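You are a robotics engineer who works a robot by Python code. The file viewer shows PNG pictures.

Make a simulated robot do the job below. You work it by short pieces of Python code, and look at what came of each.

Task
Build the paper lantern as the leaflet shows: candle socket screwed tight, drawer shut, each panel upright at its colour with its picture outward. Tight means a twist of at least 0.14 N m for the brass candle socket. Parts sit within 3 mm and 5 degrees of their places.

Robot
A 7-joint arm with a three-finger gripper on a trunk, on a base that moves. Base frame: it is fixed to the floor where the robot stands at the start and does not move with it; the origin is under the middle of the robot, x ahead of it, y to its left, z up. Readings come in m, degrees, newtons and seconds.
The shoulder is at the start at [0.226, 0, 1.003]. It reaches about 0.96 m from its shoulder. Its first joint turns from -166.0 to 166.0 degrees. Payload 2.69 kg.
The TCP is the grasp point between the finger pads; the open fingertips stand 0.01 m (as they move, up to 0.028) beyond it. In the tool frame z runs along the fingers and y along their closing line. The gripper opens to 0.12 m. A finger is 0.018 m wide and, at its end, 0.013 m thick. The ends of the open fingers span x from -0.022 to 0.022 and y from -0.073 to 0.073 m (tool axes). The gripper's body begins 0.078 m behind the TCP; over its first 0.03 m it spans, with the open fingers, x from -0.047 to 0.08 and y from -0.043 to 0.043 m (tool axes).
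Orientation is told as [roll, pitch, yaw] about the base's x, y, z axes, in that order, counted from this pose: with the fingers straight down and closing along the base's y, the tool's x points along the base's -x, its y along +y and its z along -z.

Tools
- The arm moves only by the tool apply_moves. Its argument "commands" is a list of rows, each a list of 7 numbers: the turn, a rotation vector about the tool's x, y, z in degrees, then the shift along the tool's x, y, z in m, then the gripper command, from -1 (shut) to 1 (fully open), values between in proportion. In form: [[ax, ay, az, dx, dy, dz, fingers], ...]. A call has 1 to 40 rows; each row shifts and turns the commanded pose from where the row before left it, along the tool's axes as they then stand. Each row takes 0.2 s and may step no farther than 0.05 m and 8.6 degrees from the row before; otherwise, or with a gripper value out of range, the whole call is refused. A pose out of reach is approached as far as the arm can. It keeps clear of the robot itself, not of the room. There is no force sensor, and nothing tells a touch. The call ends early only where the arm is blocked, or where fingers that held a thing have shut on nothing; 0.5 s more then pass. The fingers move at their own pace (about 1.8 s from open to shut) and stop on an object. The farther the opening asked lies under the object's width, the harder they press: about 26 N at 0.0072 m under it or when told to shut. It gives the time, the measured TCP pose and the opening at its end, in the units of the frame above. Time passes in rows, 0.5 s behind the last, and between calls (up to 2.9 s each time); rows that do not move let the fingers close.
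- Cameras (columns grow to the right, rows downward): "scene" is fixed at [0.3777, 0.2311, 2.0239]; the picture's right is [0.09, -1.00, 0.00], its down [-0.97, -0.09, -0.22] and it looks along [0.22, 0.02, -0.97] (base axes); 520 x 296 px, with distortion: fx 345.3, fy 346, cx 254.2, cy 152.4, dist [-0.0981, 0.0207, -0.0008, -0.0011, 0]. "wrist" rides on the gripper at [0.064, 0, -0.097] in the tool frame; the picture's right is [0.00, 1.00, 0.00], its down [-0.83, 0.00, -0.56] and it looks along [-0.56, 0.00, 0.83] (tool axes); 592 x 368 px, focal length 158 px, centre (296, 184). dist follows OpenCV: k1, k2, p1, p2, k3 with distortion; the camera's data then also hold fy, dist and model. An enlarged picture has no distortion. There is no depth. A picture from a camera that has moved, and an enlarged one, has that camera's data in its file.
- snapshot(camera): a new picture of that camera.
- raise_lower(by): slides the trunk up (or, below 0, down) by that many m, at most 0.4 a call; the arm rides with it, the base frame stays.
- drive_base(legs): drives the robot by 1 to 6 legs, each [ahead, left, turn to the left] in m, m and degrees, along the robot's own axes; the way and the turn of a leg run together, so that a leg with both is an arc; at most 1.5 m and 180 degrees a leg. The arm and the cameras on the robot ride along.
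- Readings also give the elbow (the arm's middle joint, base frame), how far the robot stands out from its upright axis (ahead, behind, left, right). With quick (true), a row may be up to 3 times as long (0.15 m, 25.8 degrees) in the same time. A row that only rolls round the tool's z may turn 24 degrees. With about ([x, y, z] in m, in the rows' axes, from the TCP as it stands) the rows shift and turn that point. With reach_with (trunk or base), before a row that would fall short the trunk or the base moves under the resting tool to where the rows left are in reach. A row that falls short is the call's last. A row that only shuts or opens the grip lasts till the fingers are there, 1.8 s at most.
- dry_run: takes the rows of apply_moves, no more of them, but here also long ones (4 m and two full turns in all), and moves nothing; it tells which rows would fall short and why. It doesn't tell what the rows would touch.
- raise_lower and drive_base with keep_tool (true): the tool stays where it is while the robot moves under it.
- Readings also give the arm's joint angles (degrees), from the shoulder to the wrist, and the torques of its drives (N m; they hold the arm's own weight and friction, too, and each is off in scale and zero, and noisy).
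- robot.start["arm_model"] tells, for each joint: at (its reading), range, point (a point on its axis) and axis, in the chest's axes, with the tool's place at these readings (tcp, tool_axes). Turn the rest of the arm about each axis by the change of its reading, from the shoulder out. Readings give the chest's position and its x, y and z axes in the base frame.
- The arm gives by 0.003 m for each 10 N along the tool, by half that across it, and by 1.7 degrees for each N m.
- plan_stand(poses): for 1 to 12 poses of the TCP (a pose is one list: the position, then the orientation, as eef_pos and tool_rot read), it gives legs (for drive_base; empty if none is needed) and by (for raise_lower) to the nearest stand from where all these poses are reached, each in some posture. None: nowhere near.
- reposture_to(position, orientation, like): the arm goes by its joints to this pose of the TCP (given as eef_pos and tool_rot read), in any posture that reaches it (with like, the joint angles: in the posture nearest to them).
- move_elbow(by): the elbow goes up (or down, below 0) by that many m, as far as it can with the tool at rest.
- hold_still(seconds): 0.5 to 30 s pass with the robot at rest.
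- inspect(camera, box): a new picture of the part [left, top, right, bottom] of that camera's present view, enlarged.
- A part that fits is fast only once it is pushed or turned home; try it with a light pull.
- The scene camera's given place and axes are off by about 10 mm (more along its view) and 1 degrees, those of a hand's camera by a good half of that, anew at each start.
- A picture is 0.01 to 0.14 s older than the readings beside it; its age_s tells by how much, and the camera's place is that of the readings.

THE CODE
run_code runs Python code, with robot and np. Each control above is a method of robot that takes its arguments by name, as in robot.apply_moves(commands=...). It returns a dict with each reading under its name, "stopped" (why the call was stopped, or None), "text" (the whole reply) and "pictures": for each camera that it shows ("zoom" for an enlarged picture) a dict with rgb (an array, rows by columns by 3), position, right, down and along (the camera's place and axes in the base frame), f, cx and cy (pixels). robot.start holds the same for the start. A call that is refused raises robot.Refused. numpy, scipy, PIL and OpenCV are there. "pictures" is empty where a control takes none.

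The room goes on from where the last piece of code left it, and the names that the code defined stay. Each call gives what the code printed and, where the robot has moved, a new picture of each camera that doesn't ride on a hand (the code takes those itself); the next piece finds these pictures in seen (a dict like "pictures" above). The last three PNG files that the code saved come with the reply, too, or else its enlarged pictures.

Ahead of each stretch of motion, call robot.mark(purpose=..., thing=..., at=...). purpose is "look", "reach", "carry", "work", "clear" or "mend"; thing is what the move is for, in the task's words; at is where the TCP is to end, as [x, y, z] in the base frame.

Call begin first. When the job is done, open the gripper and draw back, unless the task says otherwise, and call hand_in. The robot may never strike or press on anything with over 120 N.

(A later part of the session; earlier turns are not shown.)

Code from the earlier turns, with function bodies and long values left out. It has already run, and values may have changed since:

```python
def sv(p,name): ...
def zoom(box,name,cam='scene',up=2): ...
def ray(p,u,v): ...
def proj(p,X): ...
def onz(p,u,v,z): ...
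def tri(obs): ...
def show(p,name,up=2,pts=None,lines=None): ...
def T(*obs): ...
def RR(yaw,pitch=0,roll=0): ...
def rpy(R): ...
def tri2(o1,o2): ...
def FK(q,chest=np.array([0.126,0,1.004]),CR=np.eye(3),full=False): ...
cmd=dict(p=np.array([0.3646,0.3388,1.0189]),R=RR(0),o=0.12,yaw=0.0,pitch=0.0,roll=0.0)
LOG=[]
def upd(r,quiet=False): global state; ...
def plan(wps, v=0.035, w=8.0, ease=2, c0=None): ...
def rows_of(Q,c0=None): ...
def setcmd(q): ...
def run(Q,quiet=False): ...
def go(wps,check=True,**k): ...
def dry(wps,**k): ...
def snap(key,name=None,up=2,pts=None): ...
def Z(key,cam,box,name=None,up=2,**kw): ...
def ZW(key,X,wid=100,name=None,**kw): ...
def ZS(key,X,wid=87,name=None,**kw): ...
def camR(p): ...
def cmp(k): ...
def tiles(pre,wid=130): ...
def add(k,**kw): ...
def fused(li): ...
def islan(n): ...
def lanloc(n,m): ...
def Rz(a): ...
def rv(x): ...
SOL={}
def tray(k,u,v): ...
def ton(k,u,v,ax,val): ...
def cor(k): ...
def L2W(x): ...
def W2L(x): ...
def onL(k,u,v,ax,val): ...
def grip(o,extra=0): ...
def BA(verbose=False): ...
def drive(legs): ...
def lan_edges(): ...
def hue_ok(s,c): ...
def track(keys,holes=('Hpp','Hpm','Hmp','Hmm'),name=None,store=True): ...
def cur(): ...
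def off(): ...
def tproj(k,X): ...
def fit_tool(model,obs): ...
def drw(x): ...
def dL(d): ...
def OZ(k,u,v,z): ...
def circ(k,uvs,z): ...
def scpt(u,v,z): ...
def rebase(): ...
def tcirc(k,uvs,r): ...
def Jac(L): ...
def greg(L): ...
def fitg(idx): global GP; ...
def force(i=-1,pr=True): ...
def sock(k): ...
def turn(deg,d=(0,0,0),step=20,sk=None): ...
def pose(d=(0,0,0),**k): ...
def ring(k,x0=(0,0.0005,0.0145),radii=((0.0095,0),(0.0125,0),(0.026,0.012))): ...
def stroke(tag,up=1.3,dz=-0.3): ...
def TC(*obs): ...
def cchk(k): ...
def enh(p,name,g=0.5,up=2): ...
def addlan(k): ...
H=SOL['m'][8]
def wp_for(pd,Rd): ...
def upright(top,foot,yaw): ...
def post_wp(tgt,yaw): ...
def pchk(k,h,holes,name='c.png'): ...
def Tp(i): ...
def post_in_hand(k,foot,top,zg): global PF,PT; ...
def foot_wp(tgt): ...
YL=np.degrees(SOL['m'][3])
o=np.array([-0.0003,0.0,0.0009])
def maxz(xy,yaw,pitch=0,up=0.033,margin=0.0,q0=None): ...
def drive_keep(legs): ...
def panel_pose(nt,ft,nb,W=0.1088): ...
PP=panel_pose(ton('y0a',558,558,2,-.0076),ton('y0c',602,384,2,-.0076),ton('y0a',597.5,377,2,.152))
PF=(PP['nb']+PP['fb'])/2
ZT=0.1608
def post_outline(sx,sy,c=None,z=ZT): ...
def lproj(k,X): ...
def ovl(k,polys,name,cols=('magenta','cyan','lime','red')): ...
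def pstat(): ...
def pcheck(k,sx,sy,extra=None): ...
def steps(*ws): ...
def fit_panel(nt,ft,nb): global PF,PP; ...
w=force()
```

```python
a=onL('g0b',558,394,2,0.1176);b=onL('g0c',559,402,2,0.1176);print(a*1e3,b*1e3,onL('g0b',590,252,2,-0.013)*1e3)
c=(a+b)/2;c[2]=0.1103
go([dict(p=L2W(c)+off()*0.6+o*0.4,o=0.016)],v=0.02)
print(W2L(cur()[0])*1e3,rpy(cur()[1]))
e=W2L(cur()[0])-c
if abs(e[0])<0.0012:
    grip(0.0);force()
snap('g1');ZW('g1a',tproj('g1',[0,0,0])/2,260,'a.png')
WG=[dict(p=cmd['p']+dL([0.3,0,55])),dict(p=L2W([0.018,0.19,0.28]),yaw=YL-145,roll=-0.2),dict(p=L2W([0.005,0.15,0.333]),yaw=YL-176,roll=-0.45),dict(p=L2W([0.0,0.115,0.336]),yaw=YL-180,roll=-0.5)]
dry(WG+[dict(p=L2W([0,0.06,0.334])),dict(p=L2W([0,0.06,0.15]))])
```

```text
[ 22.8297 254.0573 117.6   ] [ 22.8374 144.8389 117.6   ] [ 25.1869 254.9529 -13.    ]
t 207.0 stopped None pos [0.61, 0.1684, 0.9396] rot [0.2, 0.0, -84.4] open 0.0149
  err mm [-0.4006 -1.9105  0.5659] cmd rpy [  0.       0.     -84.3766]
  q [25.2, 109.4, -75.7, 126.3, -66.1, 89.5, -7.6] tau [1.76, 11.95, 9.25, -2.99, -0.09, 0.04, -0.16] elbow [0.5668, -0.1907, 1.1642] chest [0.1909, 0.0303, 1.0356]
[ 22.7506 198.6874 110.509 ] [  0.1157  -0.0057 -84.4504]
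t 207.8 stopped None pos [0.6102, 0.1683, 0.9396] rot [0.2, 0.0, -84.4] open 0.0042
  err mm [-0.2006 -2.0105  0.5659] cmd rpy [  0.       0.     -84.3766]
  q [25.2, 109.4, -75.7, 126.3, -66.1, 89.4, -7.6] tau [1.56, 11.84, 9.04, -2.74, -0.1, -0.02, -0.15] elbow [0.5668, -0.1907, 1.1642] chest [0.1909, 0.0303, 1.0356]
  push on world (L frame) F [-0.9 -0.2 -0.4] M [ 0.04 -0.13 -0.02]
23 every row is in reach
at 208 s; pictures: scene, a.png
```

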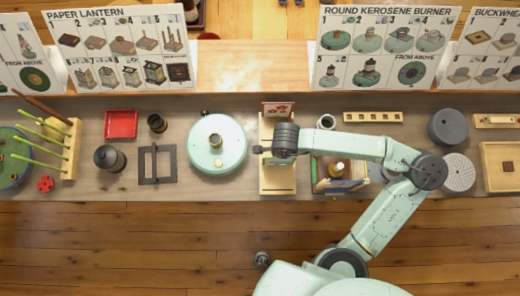

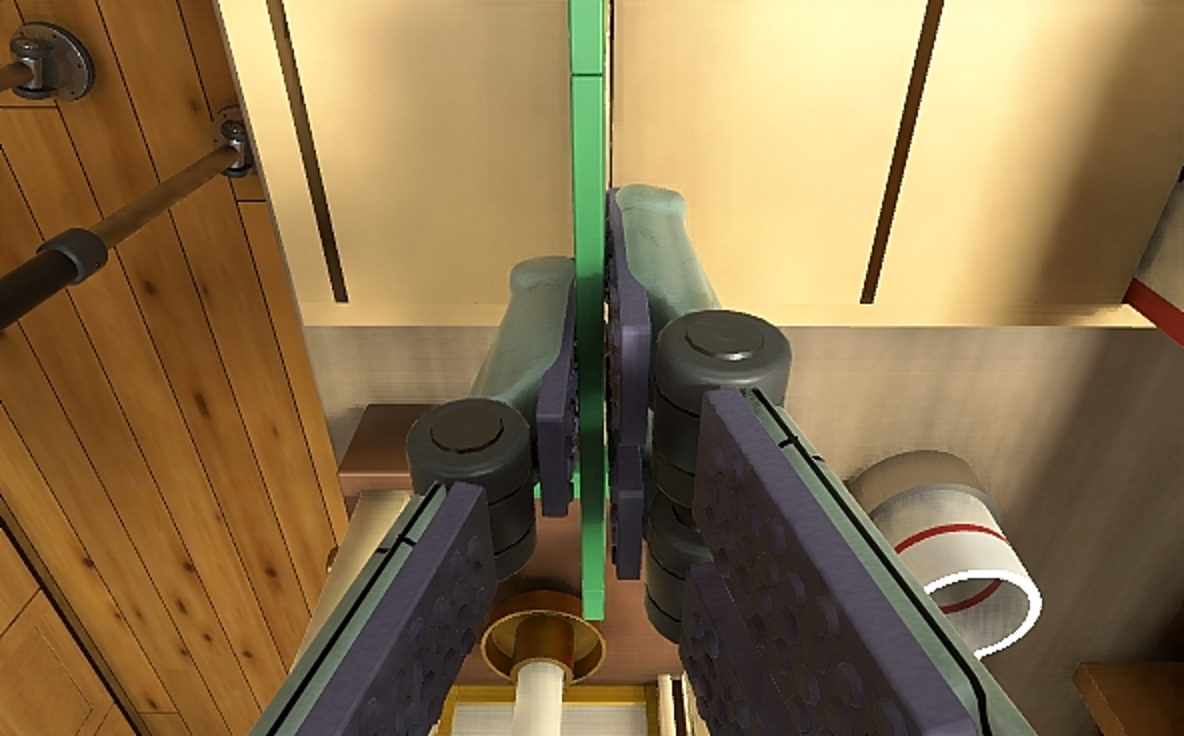

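```python
Q=plan(WG)
def inslot_ok(Q):
    z0=cmd['p'][2];prev=0
    for q in Q:
        dz=(q[2]-z0)*1e3
        if prev<34 and (abs(q[3]-cmd['yaw'])>0.3 or np.linalg.norm(q[:2]-cmd['p'][:2])>0.0008): print('moves in the slot',prev,dz,q[3]-cmd['yaw']);return False
        prev=dz
    return True
for q in Q: print(np.round(W2L(q[:3])*1e3,1),round(q[3]-YL,1))
if inslot_ok(Q):
    robot.mark(purpose='carry',thing='green panel',at=[float(x) for x in L2W([0,0.06,0.152])])
    go(WG)
    print(W2L(cur()[0])*1e3,rpy(cur()[1]));force()
    snap('g3');ZW('g3t',L2W([0,0,0]),220,'c.png');track(['g3t'],holes=())
    ZW('g3a',tproj('g3',[0.0545,0,0.152])/2,60,'a.png');ZW('g3c',tproj('g3',[-0.0545,0,-0.0073])/2,60,'b.png')
```

```text
[ 23.4 200.6 121.6] -90.0
[ 23.5 200.6 144.5] -90.0
[ 23.5 200.5 178.8] -90.8
[ 23.  199.7 207. ] -97.9
[ 22.4 198.6 222.9] -105.7
[ 21.7 197.3 235.1] -113.6
[ 21.  195.9 245.9] -121.4
[ 20.1 194.3 256.3] -129.3
[ 19.2 192.4 267.2] -137.1
[ 18.  190.  279.9] -144.9
[ 16.  185.8 294.6] -152.8
[ 13.1 178.8 309.2] -160.6
[  9.5 168.1 322.8] -168.5
[  4.8 148.8 333.3] -176.3
[  1.5 126.3 335.6] -179.1
[ -0. 115. 336.] -180.0
t 211.5 stopped None pos [0.5944, 0.0808, 1.1651] rot [-0.3, 0.1, -174.5] open 0.0042
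  err mm [-1.2185 -2.008   0.2468] cmd rpy [  -0.5       0.     -174.3766]
  q [39.5, 121.3, -49.4, 107.4, -44.4, 111.7, 67.9] tau [1.05, 10.38, 6.79, -5.24, -0.11, 0.15, -0.2] elbow [0.4785, -0.2223, 1.2413] chest [0.1908, 0.0291, 1.0345]
[ -1.493  113.0508 335.8337] [  -0.3108    0.1084 -174.4256]
  push on world (L frame) F [2.2 1.  0.4] M [-0.3   0.62  0.04]
track n 95 med px 0.1335491979144287 d mm [ 0.2217  1.413  -0.0434] deg [ 0.0297 -0.0092  0.01  ] | TCP in L [ -0.7478 114.7168 336.1261] rpy [  -0.3339    0.086  -174.3792]
at 211 s; pictures: scene, c.png, a.png, b.png
```

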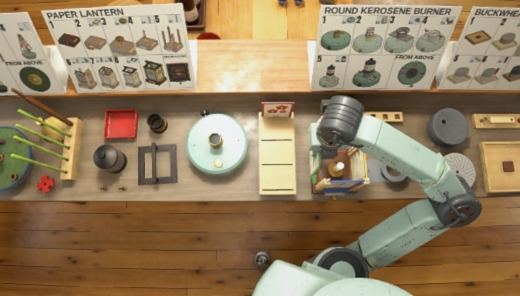

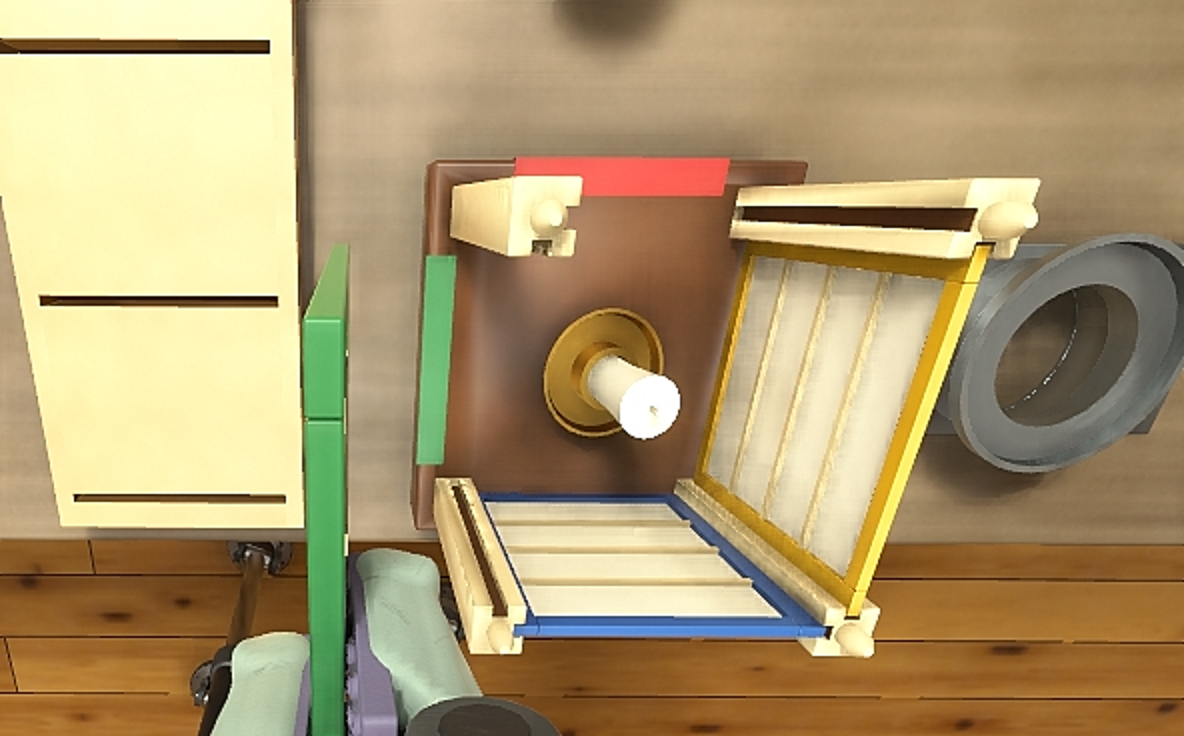

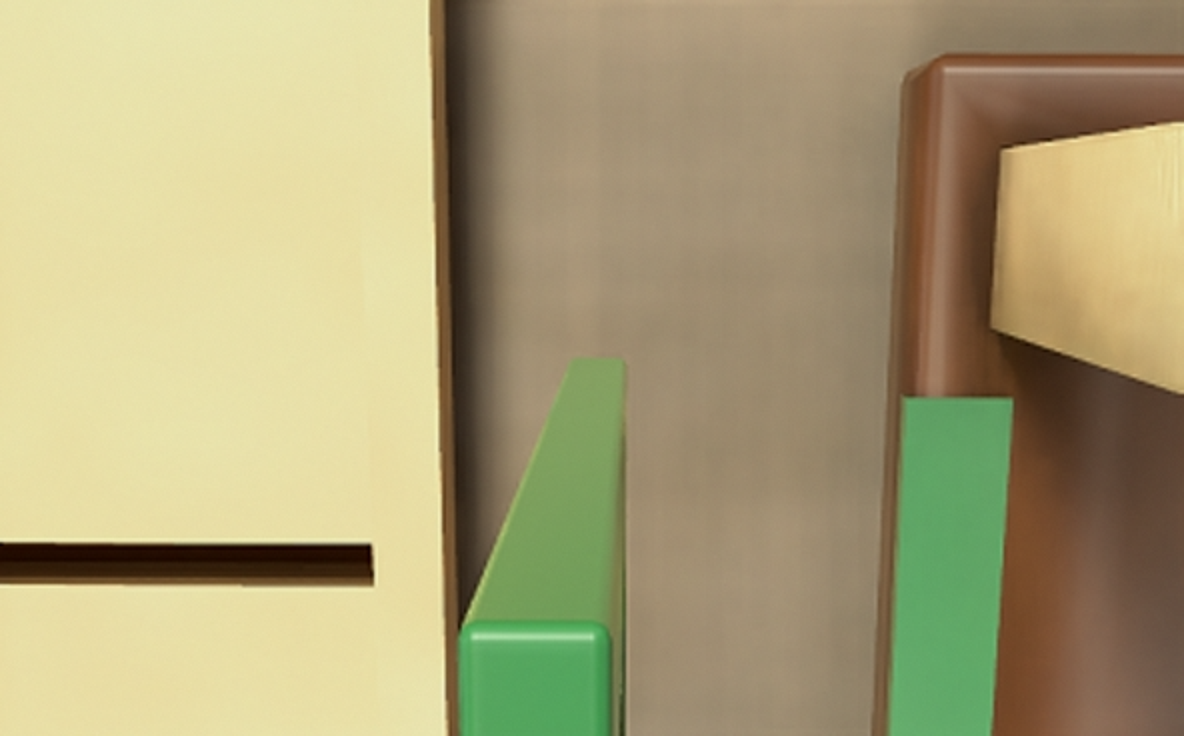

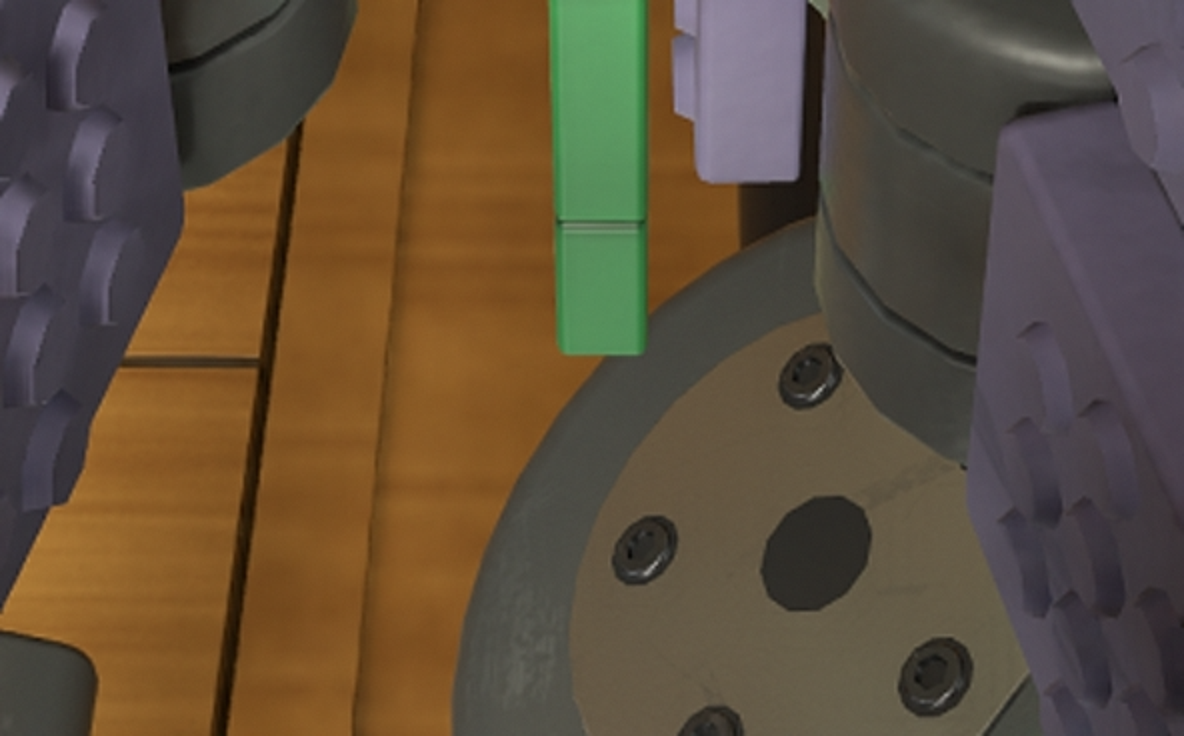

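```python
_le=lan_edges;print(set(e[0] for e in _le()))
HIDE={'blue','yellow'}
def lan_edges(): return [e for e in _le() if e[0] not in HIDE]
SOL['tc'].pop(len(LOG)-1,None);SOL['cams'].pop(len(LOG)-1,None)
track(['g3t'],holes=(),name='c.png')
fit_panel(('g3a',535.5,620),('g3c',601.5,355),('g3a',599,358));pstat()
ZW('g3d',L2W([H,H,ZT]),40);ovl('g3d',[post_outline(1,1)],'a.png')
ZW('g3e',L2W([-H,H,ZT]),40);ovl('g3e',[post_outline(-1,1)],'b.png')
```

```text
{'Hmp', 'Y', 'Hpm', 'G', 'Hmm', 'Hpp', 'R', 'B'}
track n 95 med px 0.1335491979144287 d mm [ 0.2217  1.413  -0.0434] deg [ 0.0297 -0.0092  0.01  ] | TCP in L [ -0.7478 114.7168 336.1261] rpy [  -0.3339    0.086  -174.3792]
top z -7.059639762479095
width 109.00000000000001 near bottom [ 55.0197   1.0717 152.5404] far bottom [-53.9802   1.1476 152.5404] yaw in tool -0.03989811901366758 lean y 0.4025504084016376 lean x -0.010260372111413327
   nb [ 54.5  114.53 183.66]   fb [-54.5  114.46 183.5 ]   nt [ 54.29 114.72 343.27]   ft [-54.71 114.65 343.1 ]
at 211 s; pictures: c.png, a.png, b.png
```

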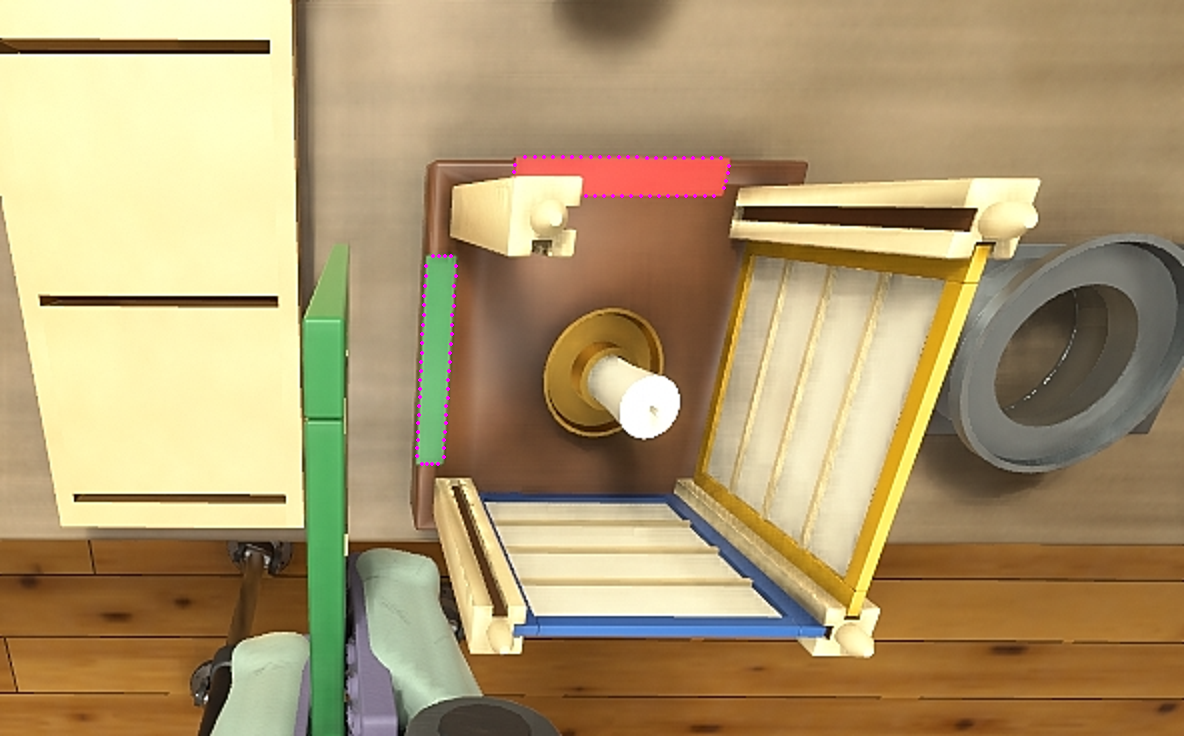

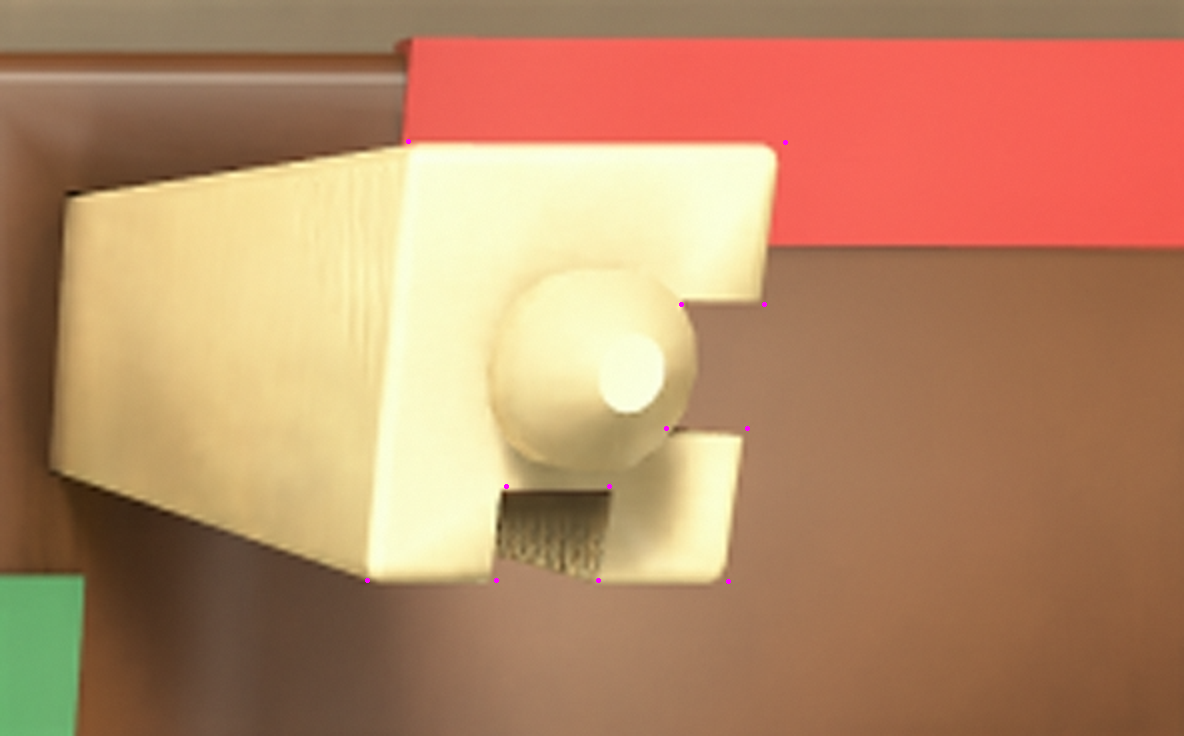

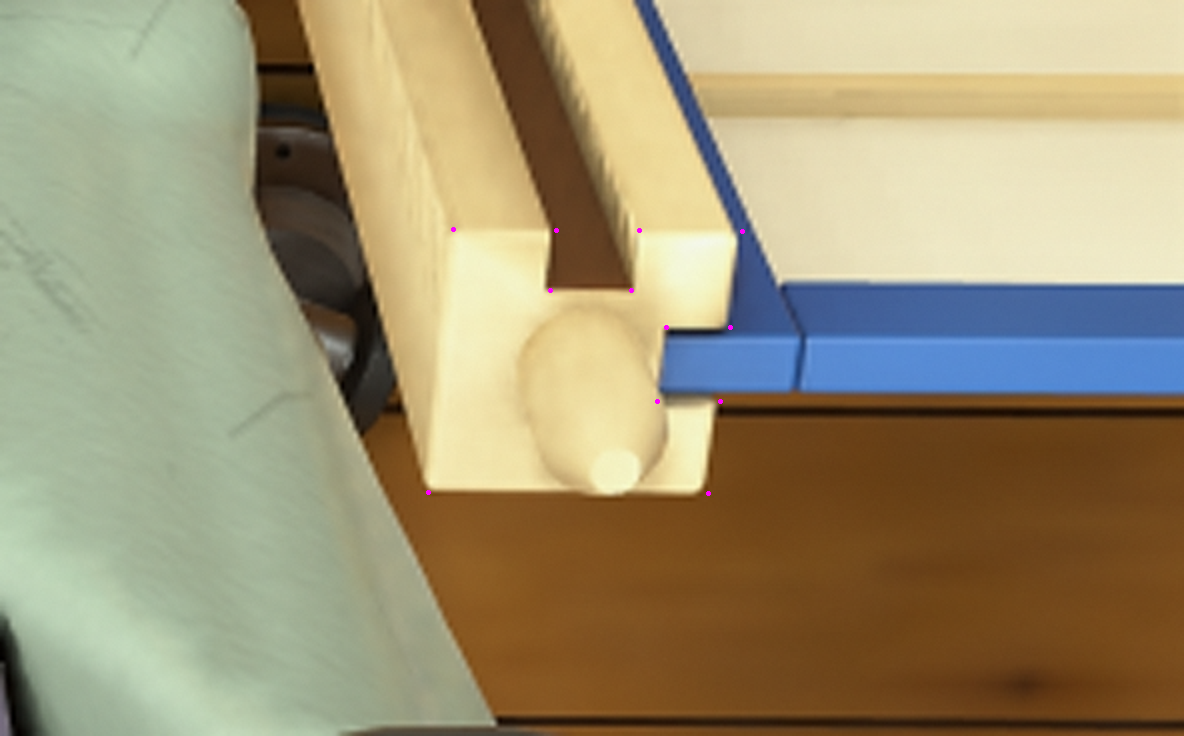

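```python
HIDE={'B','Y'}
go([foot_wp([-0.05,68,182.5]),foot_wp([-0.05,59.9,179.5]),foot_wp([-0.05,59.9,171])],v=0.02)
pcheck('g4',1,1)
```

```text
t 213.2 stopped None pos [0.6002, 0.0262, 1.1537] rot [-0.3, 0.1, -174.5] open 0.0042
  err mm [-0.7176 -2.2696  1.4297] cmd rpy [  -0.5       0.     -174.3766]
  q [45.7, 116.0, -47.7, 109.7, -47.0, 114.7, 63.0] tau [1.08, 11.43, 7.13, -4.7, -0.15, 0.04, -0.21] elbow [0.461, -0.2585, 1.2124] chest [0.1908, 0.0291, 1.0345]
  push on world (L frame) F [1.8 1.  0.5] M [-0.23  0.45  0.04]
track n 76 med px 0.11935711614877546 d mm [0.9095 1.38   0.3881] deg [ 0.024  -0.0274 -0.0153] | TCP in L [ -0.0735  60.1069 324.4307] rpy [  -0.3348    0.0549 -174.4209]
   nb [ 55.09  59.88 171.94]   fb [-53.91  59.89 171.83]   nt [ 54.97  60.07 331.54]   ft [-54.03  60.08 331.44]
at 213 s; pictures: scene, b.png, a.png
```

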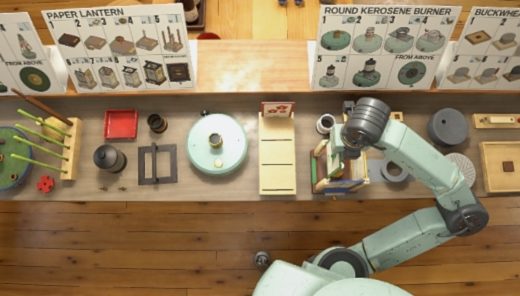

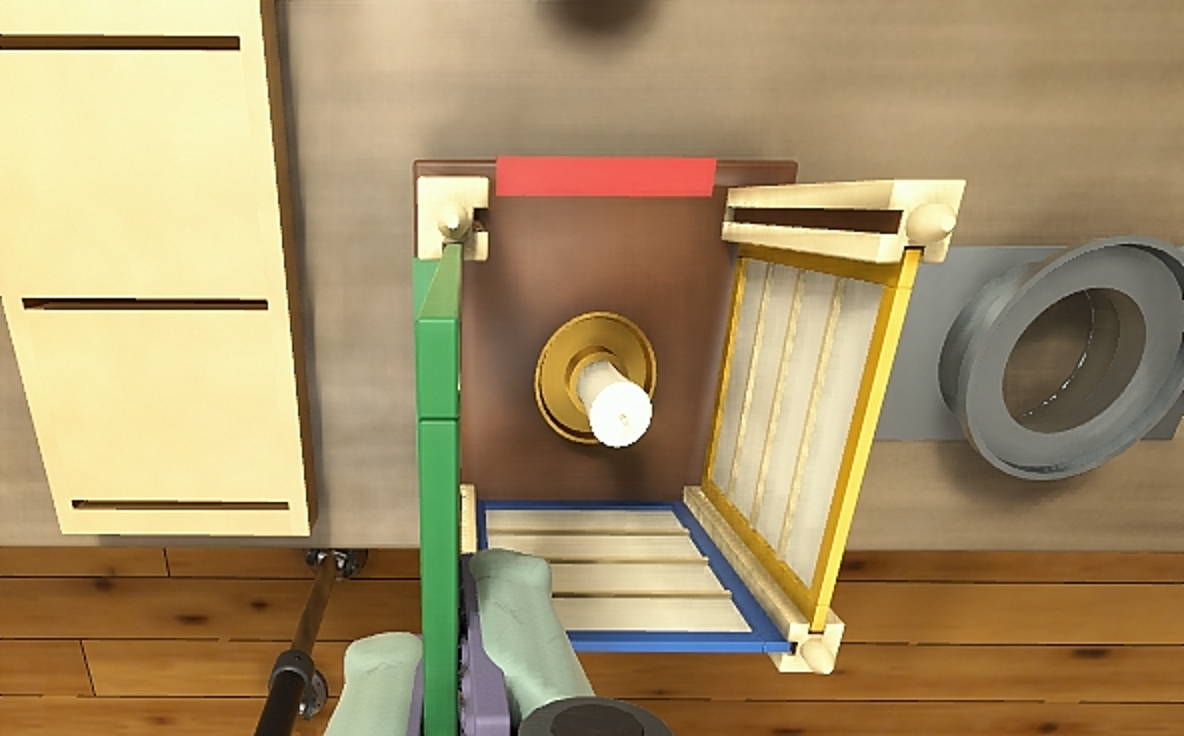

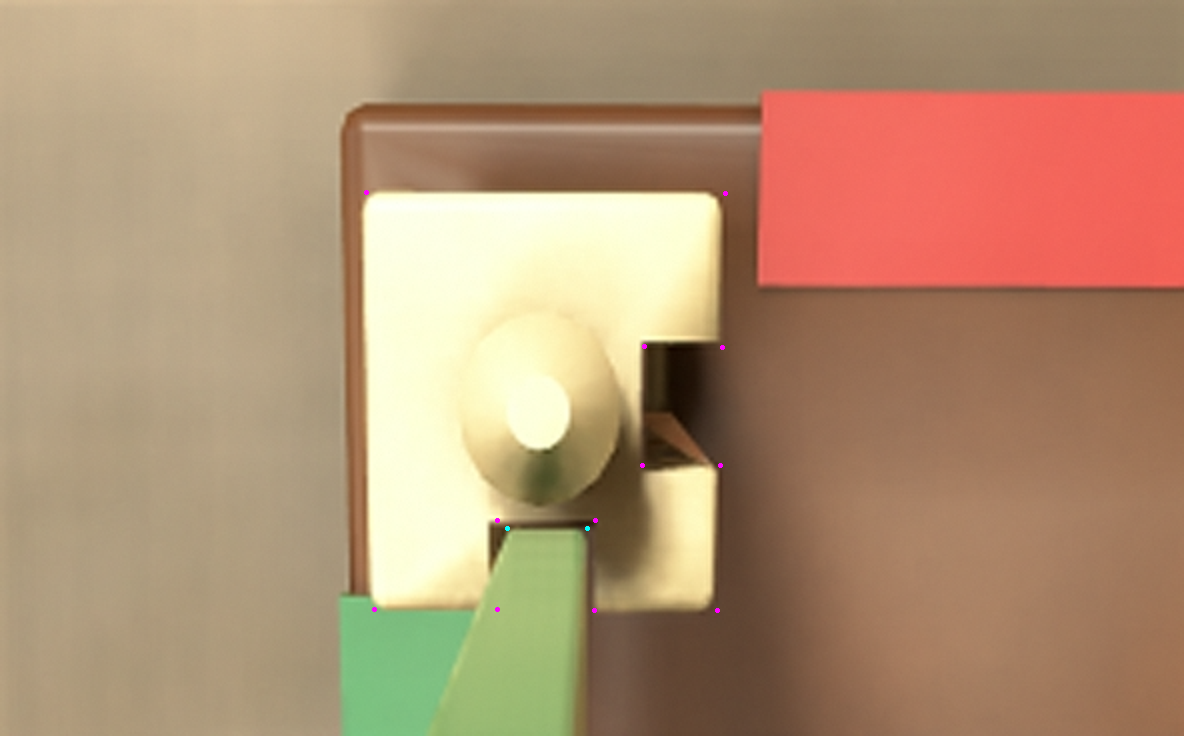

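```python
steps(foot_wp([0,60.15,168]),foot_wp([0,60.15,165]),foot_wp([0,60.15,162.7]))
pcheck('g5',1,1)
```

```text
t 214.0 stopped None pos [0.5996, 0.0273, 1.143] rot [-0.3, 0.1, -174.5] open 0.0042
  err mm [-0.7026 -1.3721 -0.0833] cmd rpy [  -0.5       0.     -174.3766]
  q [46.1, 115.3, -48.0, 111.3, -47.4, 113.9, 63.3] tau [1.95, 10.47, 7.17, -4.36, -0.19, -0.03, -0.15] elbow [0.4614, -0.2626, 1.2109] chest [0.1909, 0.0291, 1.0344]
  push on world (L frame) F [-0.1 -1.1 -2.2] M [ 0.33 -0.05 -0.02]
track n 75 med px 0.23278312764202033 d mm [-0.0723  1.554   1.2571] deg [ 0.0211 -0.0011 -0.0238] | TCP in L [ -1.2698  60.6635 315.7462] rpy [  -0.2766    0.0168 -174.4027]
   nb [ 53.79  60.3  163.22]   fb [-55.21  60.28 163.19]   nt [ 53.78  60.65 322.82]   ft [-55.22  60.63 322.79]
at 214 s; pictures: scene, b.png, a.png
```

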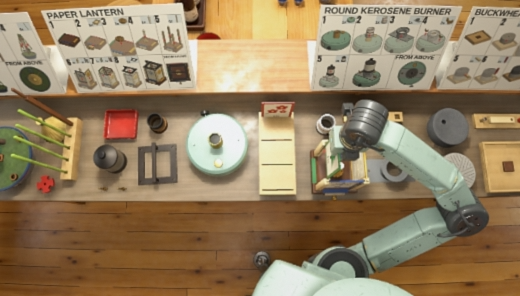

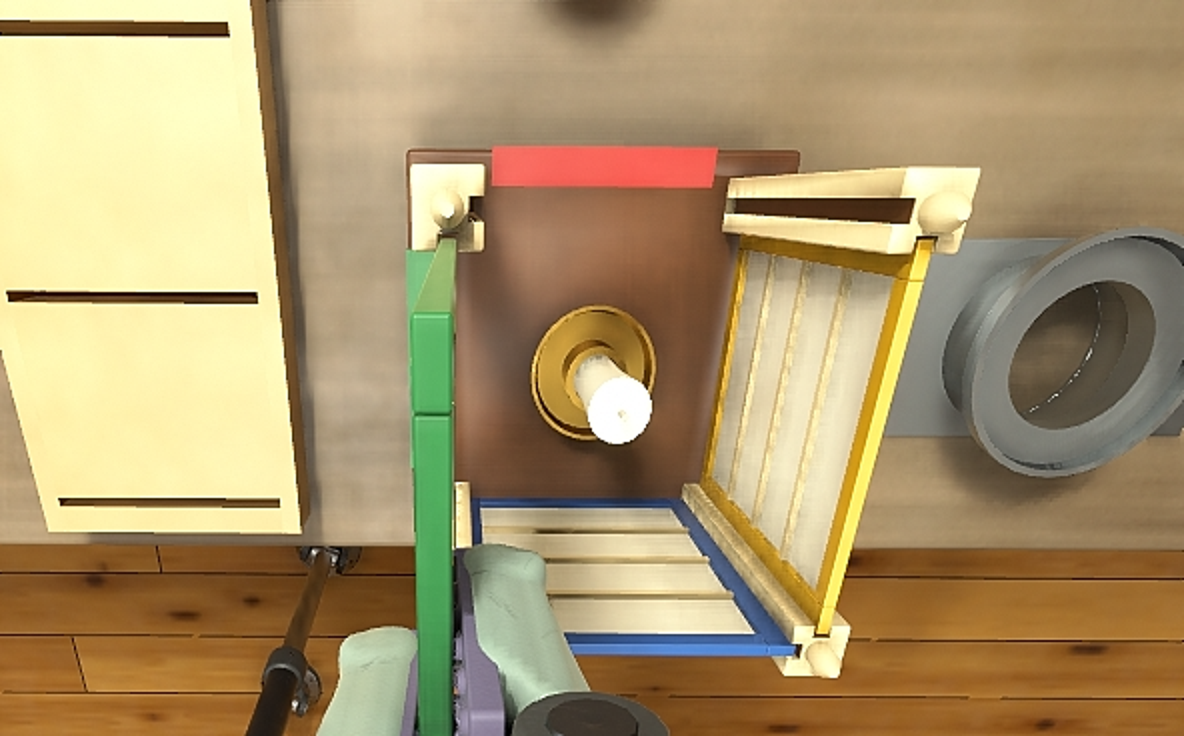

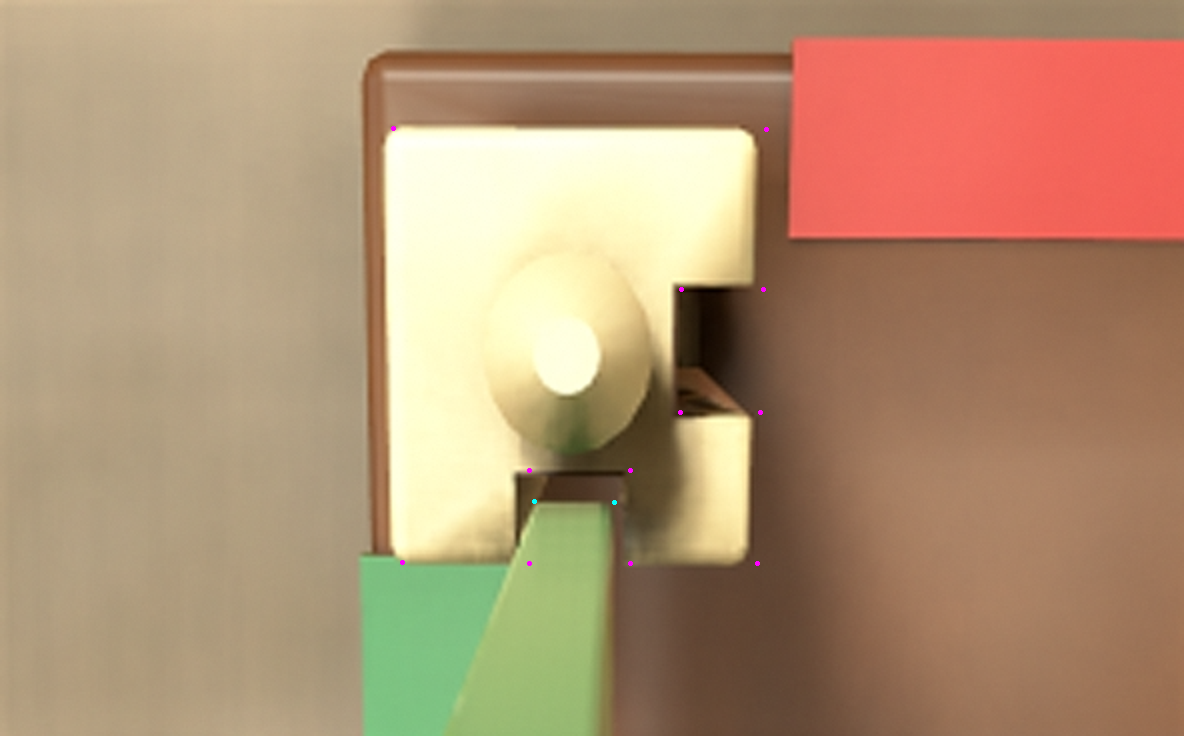

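```python
steps(foot_wp([-0.25,60.4,162.2]),foot_wp([-0.25,60.4,160.5]),foot_wp([-0.25,60.4,157.3]))
pcheck('g6',1,1)
```

```text
t 215.0 stopped None pos [0.6001, 0.0278, 1.1381] rot [-0.3, 0.1, -174.5] open 0.0042
  err mm [-0.6451 -1.0263  0.9191] cmd rpy [  -0.5       0.     -174.3766]
  q [46.2, 114.8, -48.6, 112.0, -47.9, 113.3, 63.4] tau [1.5, 10.45, 7.24, -4.41, -0.22, -0.03, -0.13] elbow [0.4619, -0.2611, 1.2083] chest [0.1909, 0.0291, 1.0345]
  push on world (L frame) F [ 0.5 -0.4 -1.8] M [ 0.17  0.09 -0.04]
track n 72 med px 0.11015805505960878 d mm [0.5055 1.8969 0.7421] deg [ 0.0226 -0.0211 -0.0263] | TCP in L [  0.156   60.8726 309.3717] rpy [  -0.322     0.0884 -174.4564]
   nb [ 55.41  60.58 156.91]   fb [-53.59  60.66 156.74]   nt [ 55.19  60.81 316.52]   ft [-53.81  60.88 316.35]
at 215 s; pictures: scene, b.png, a.png
```

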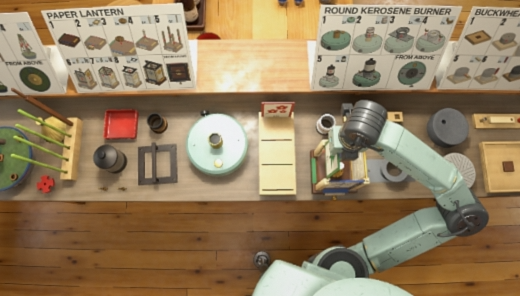

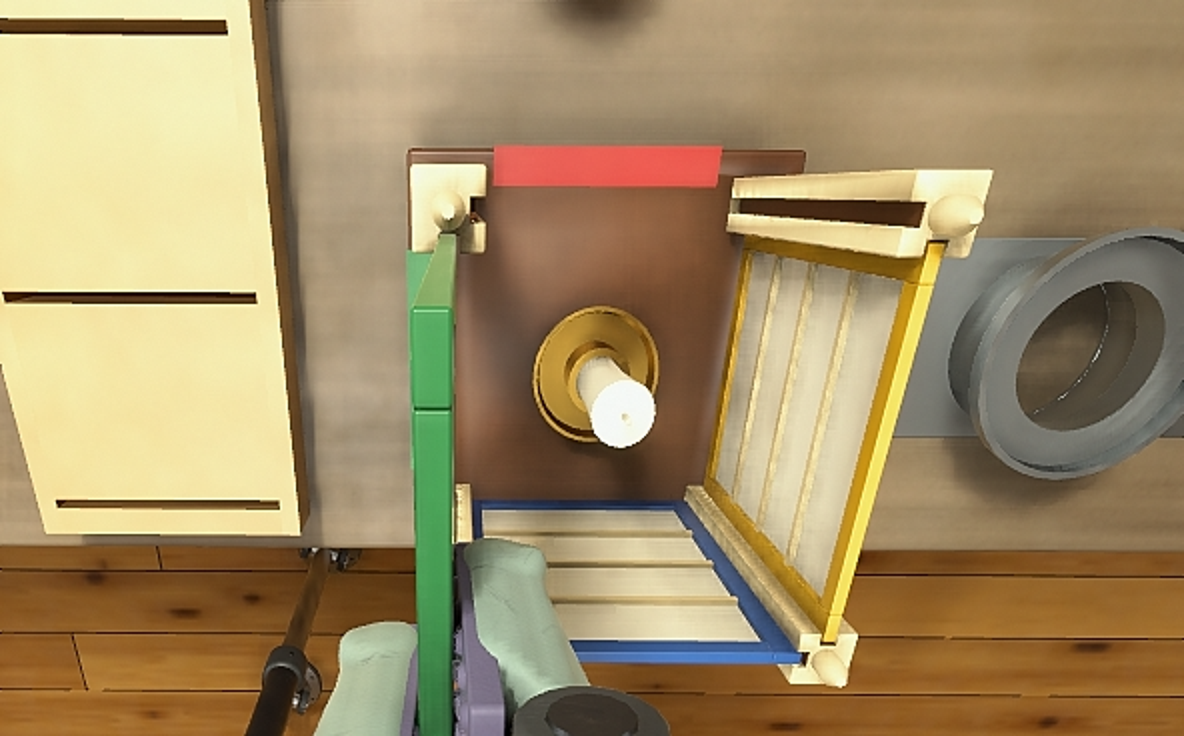

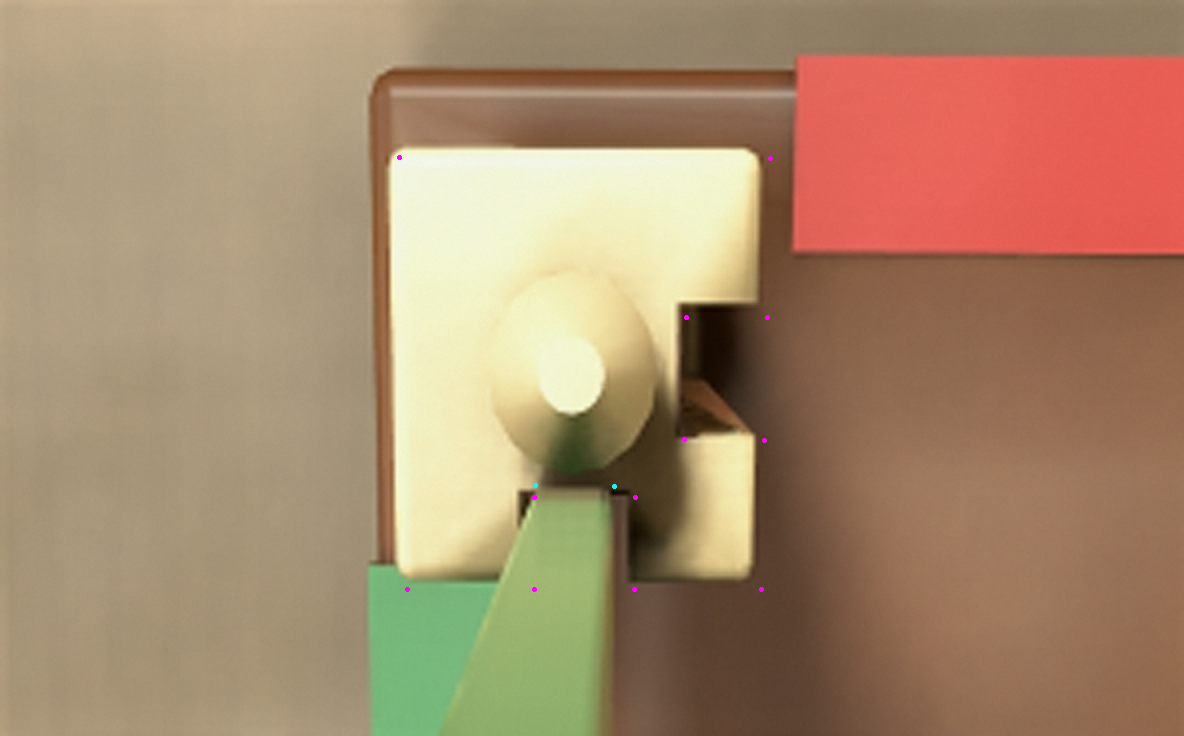

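```python
ZW('g6b',tproj('g6',[0.0545,0,0.152])/2,60,'a.png');ZW('g6c',tproj('g6',[-0.0545,0,-0.0073])/2,60,'b.png')
ZW('g6d',tproj('g6',PP['nb'])/2,20,'c.png')
```

```text
at 215 s; pictures: a.png, b.png, c.png
```

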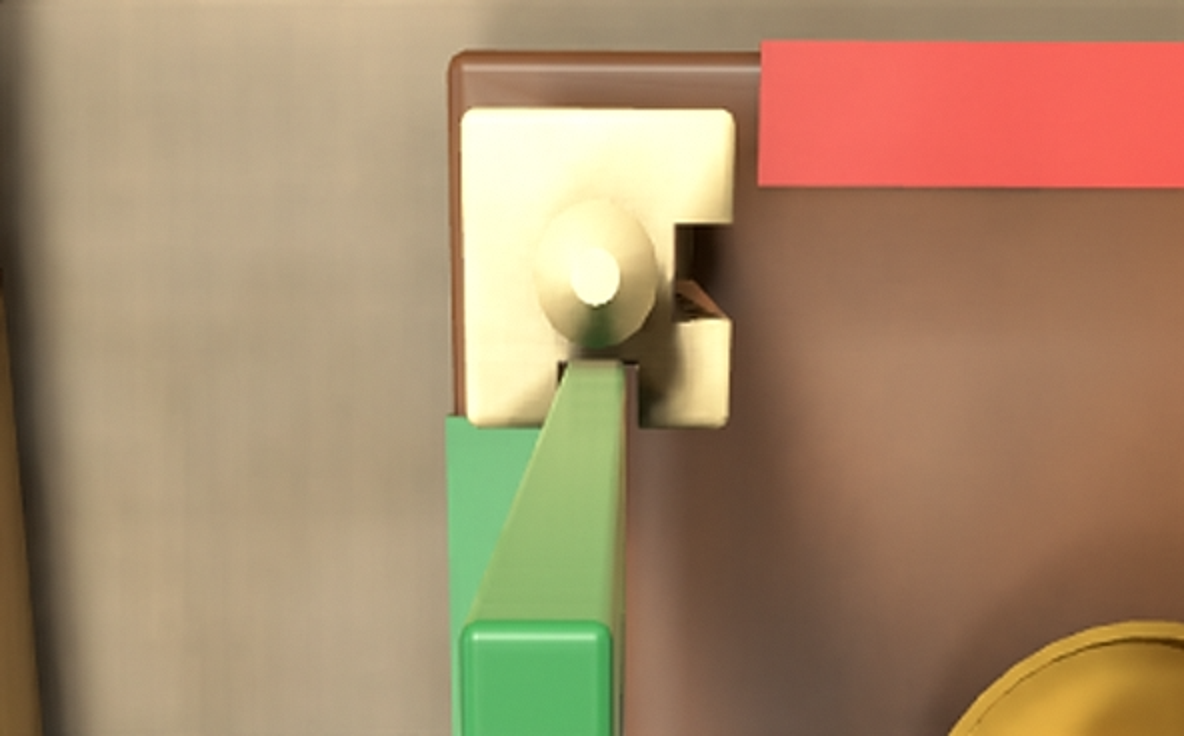

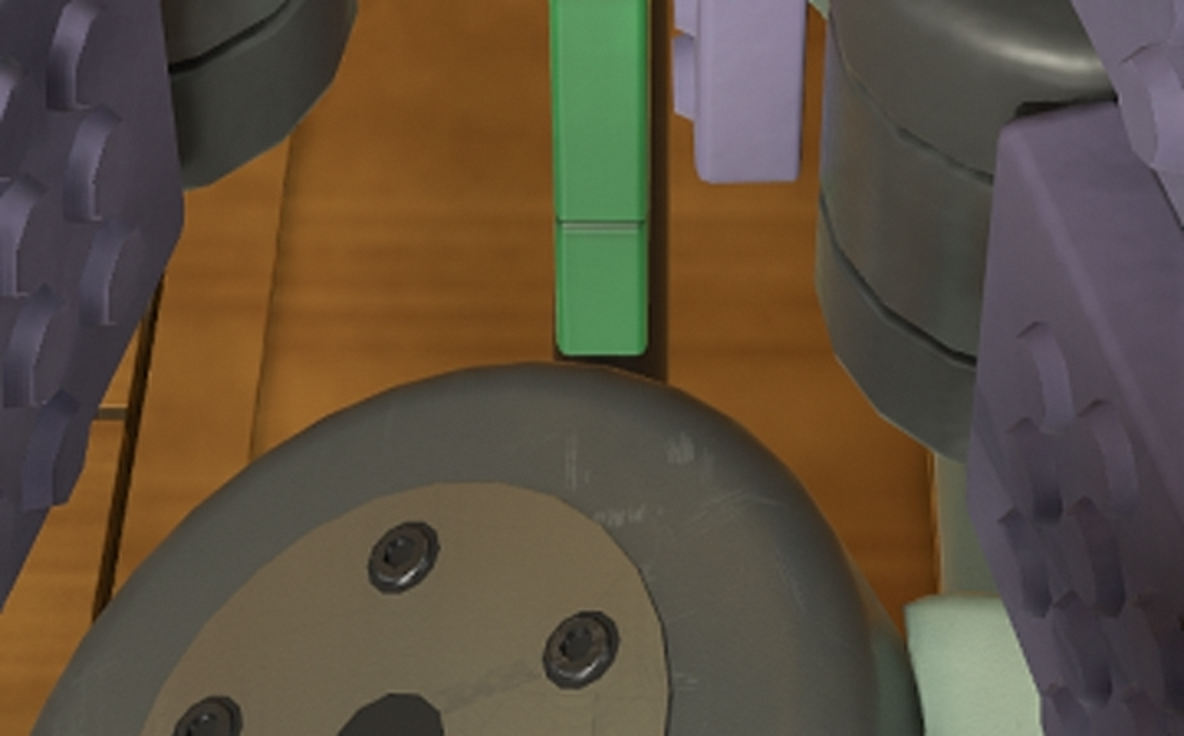

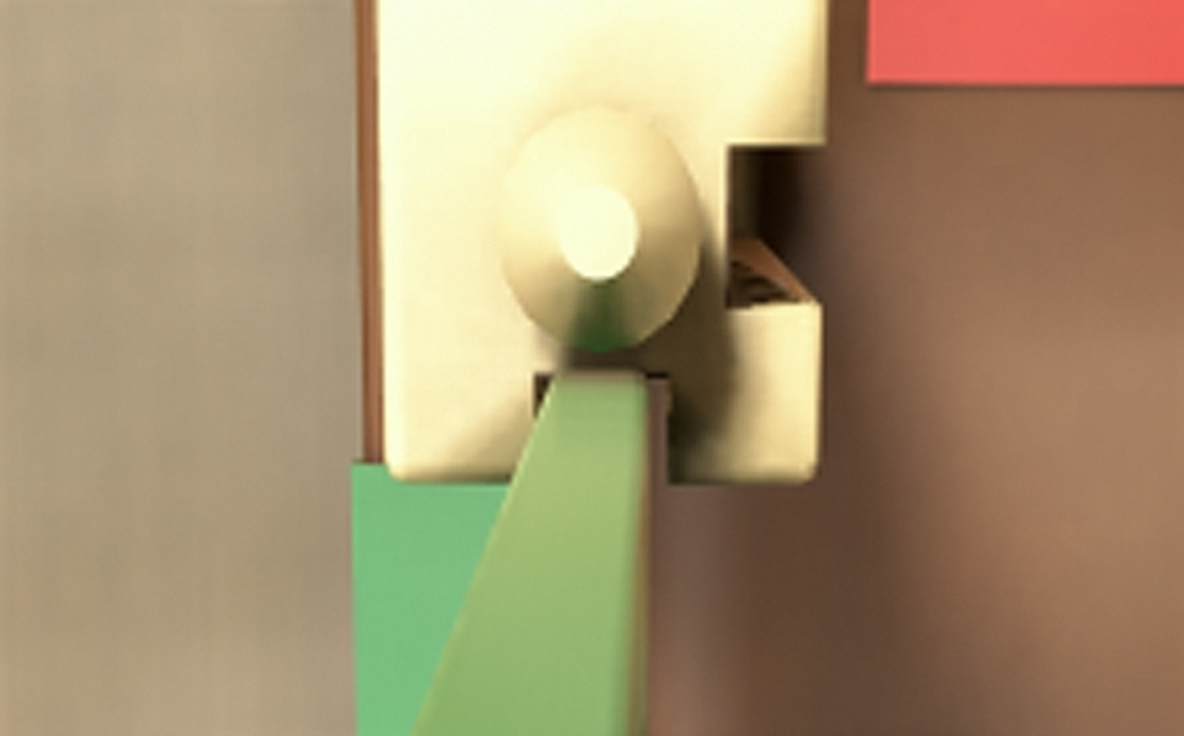

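```python
go([foot_wp([0.3,60.35,147]),foot_wp([0.2,60.1,4])],v=0.016)
w=force();snap('g7');ZW('g7t',L2W([0,0,0]),240);track(['g7t'],holes=());pstat()
if np.linalg.norm(w[:3])<6:
    p,R=cur();f=W2L(p+R@PF)*1e3;t=(f[:2]+[0,60])/2
    steps(foot_wp([*t,1]),foot_wp([*t,-1.5]))
    force();snap('g8');ZW('g8t',L2W([0,0,0]),240,'a.png');track(['g8t'],holes=());pstat()
    ZW('g8b',tproj('g8',PP['nt'])/2,60,'c.png');print(tproj('g8b',PP['nt']))
```

```text
t 217.8 stopped None pos [0.6, 0.0272, 0.9832] rot [-0.3, 0.1, -174.5] open 0.0042
  err mm [-0.0887 -1.04   -1.1524] cmd rpy [  -0.5       0.     -174.3766]
  q [51.0, 106.0, -63.6, 131.0, -60.3, 97.8, 64.8] tau [1.77, 10.77, 8.23, -3.51, -0.18, -0.01, -0.17] elbow [0.449, -0.2999, 1.1533] chest [0.1903, 0.03, 1.0374]
  push on world (L frame) F [-0.5 -0.6 -0.8] M [ 0.18 -0.11  0.  ]
track n 65 med px 0.16847323327883704 d mm [0.7675 0.1516 0.2251] deg [ 0.0012 -0.0083  0.0349] | TCP in L [ -0.5134  59.1503 155.359 ] rpy [  -0.3474    0.0333 -174.3433]
   nb [54.59 59.04  2.85]   fb [-54.4   58.9    2.78]   nt [ 54.53  59.19 162.45]   ft [-54.47  59.05 162.39]
t 218.4 stopped None pos [0.6003, 0.0261, 0.9809] rot [-0.3, 0.1, -174.5] open 0.0042
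  err mm [ 0.3092 -2.6498  0.8627] cmd rpy [  -0.5       0.     -174.3766]
  q [50.9, 105.9, -64.0, 131.3, -60.7, 97.5, 65.0] tau [1.4, 10.56, 6.47, -2.56, -0.28, -0.11, -0.12] elbow [0.4519, -0.2988, 1.1506] chest [0.1902, 0.03, 1.0375]
  push on world (L frame) F [ 0.5  0.7 -6.8] M [-0.08 -0.02 -0.05]
track n 58 med px 0.11618971414169886 d mm [ 0.5769  0.9483 -0.2442] deg [ 0.0169 -0.0019  0.0317] | TCP in L [ -0.5226  60.2763 152.5345] rpy [  -0.3004    0.077  -174.387 ]
   nb [54.7  59.99  0.06]   fb [-54.3   59.94  -0.08]   nt [ 54.52  60.28 159.67]   ft [-54.48  60.22 159.52]
[593.5 368.2]
at 218 s; pictures: scene, a.png, c.png
```

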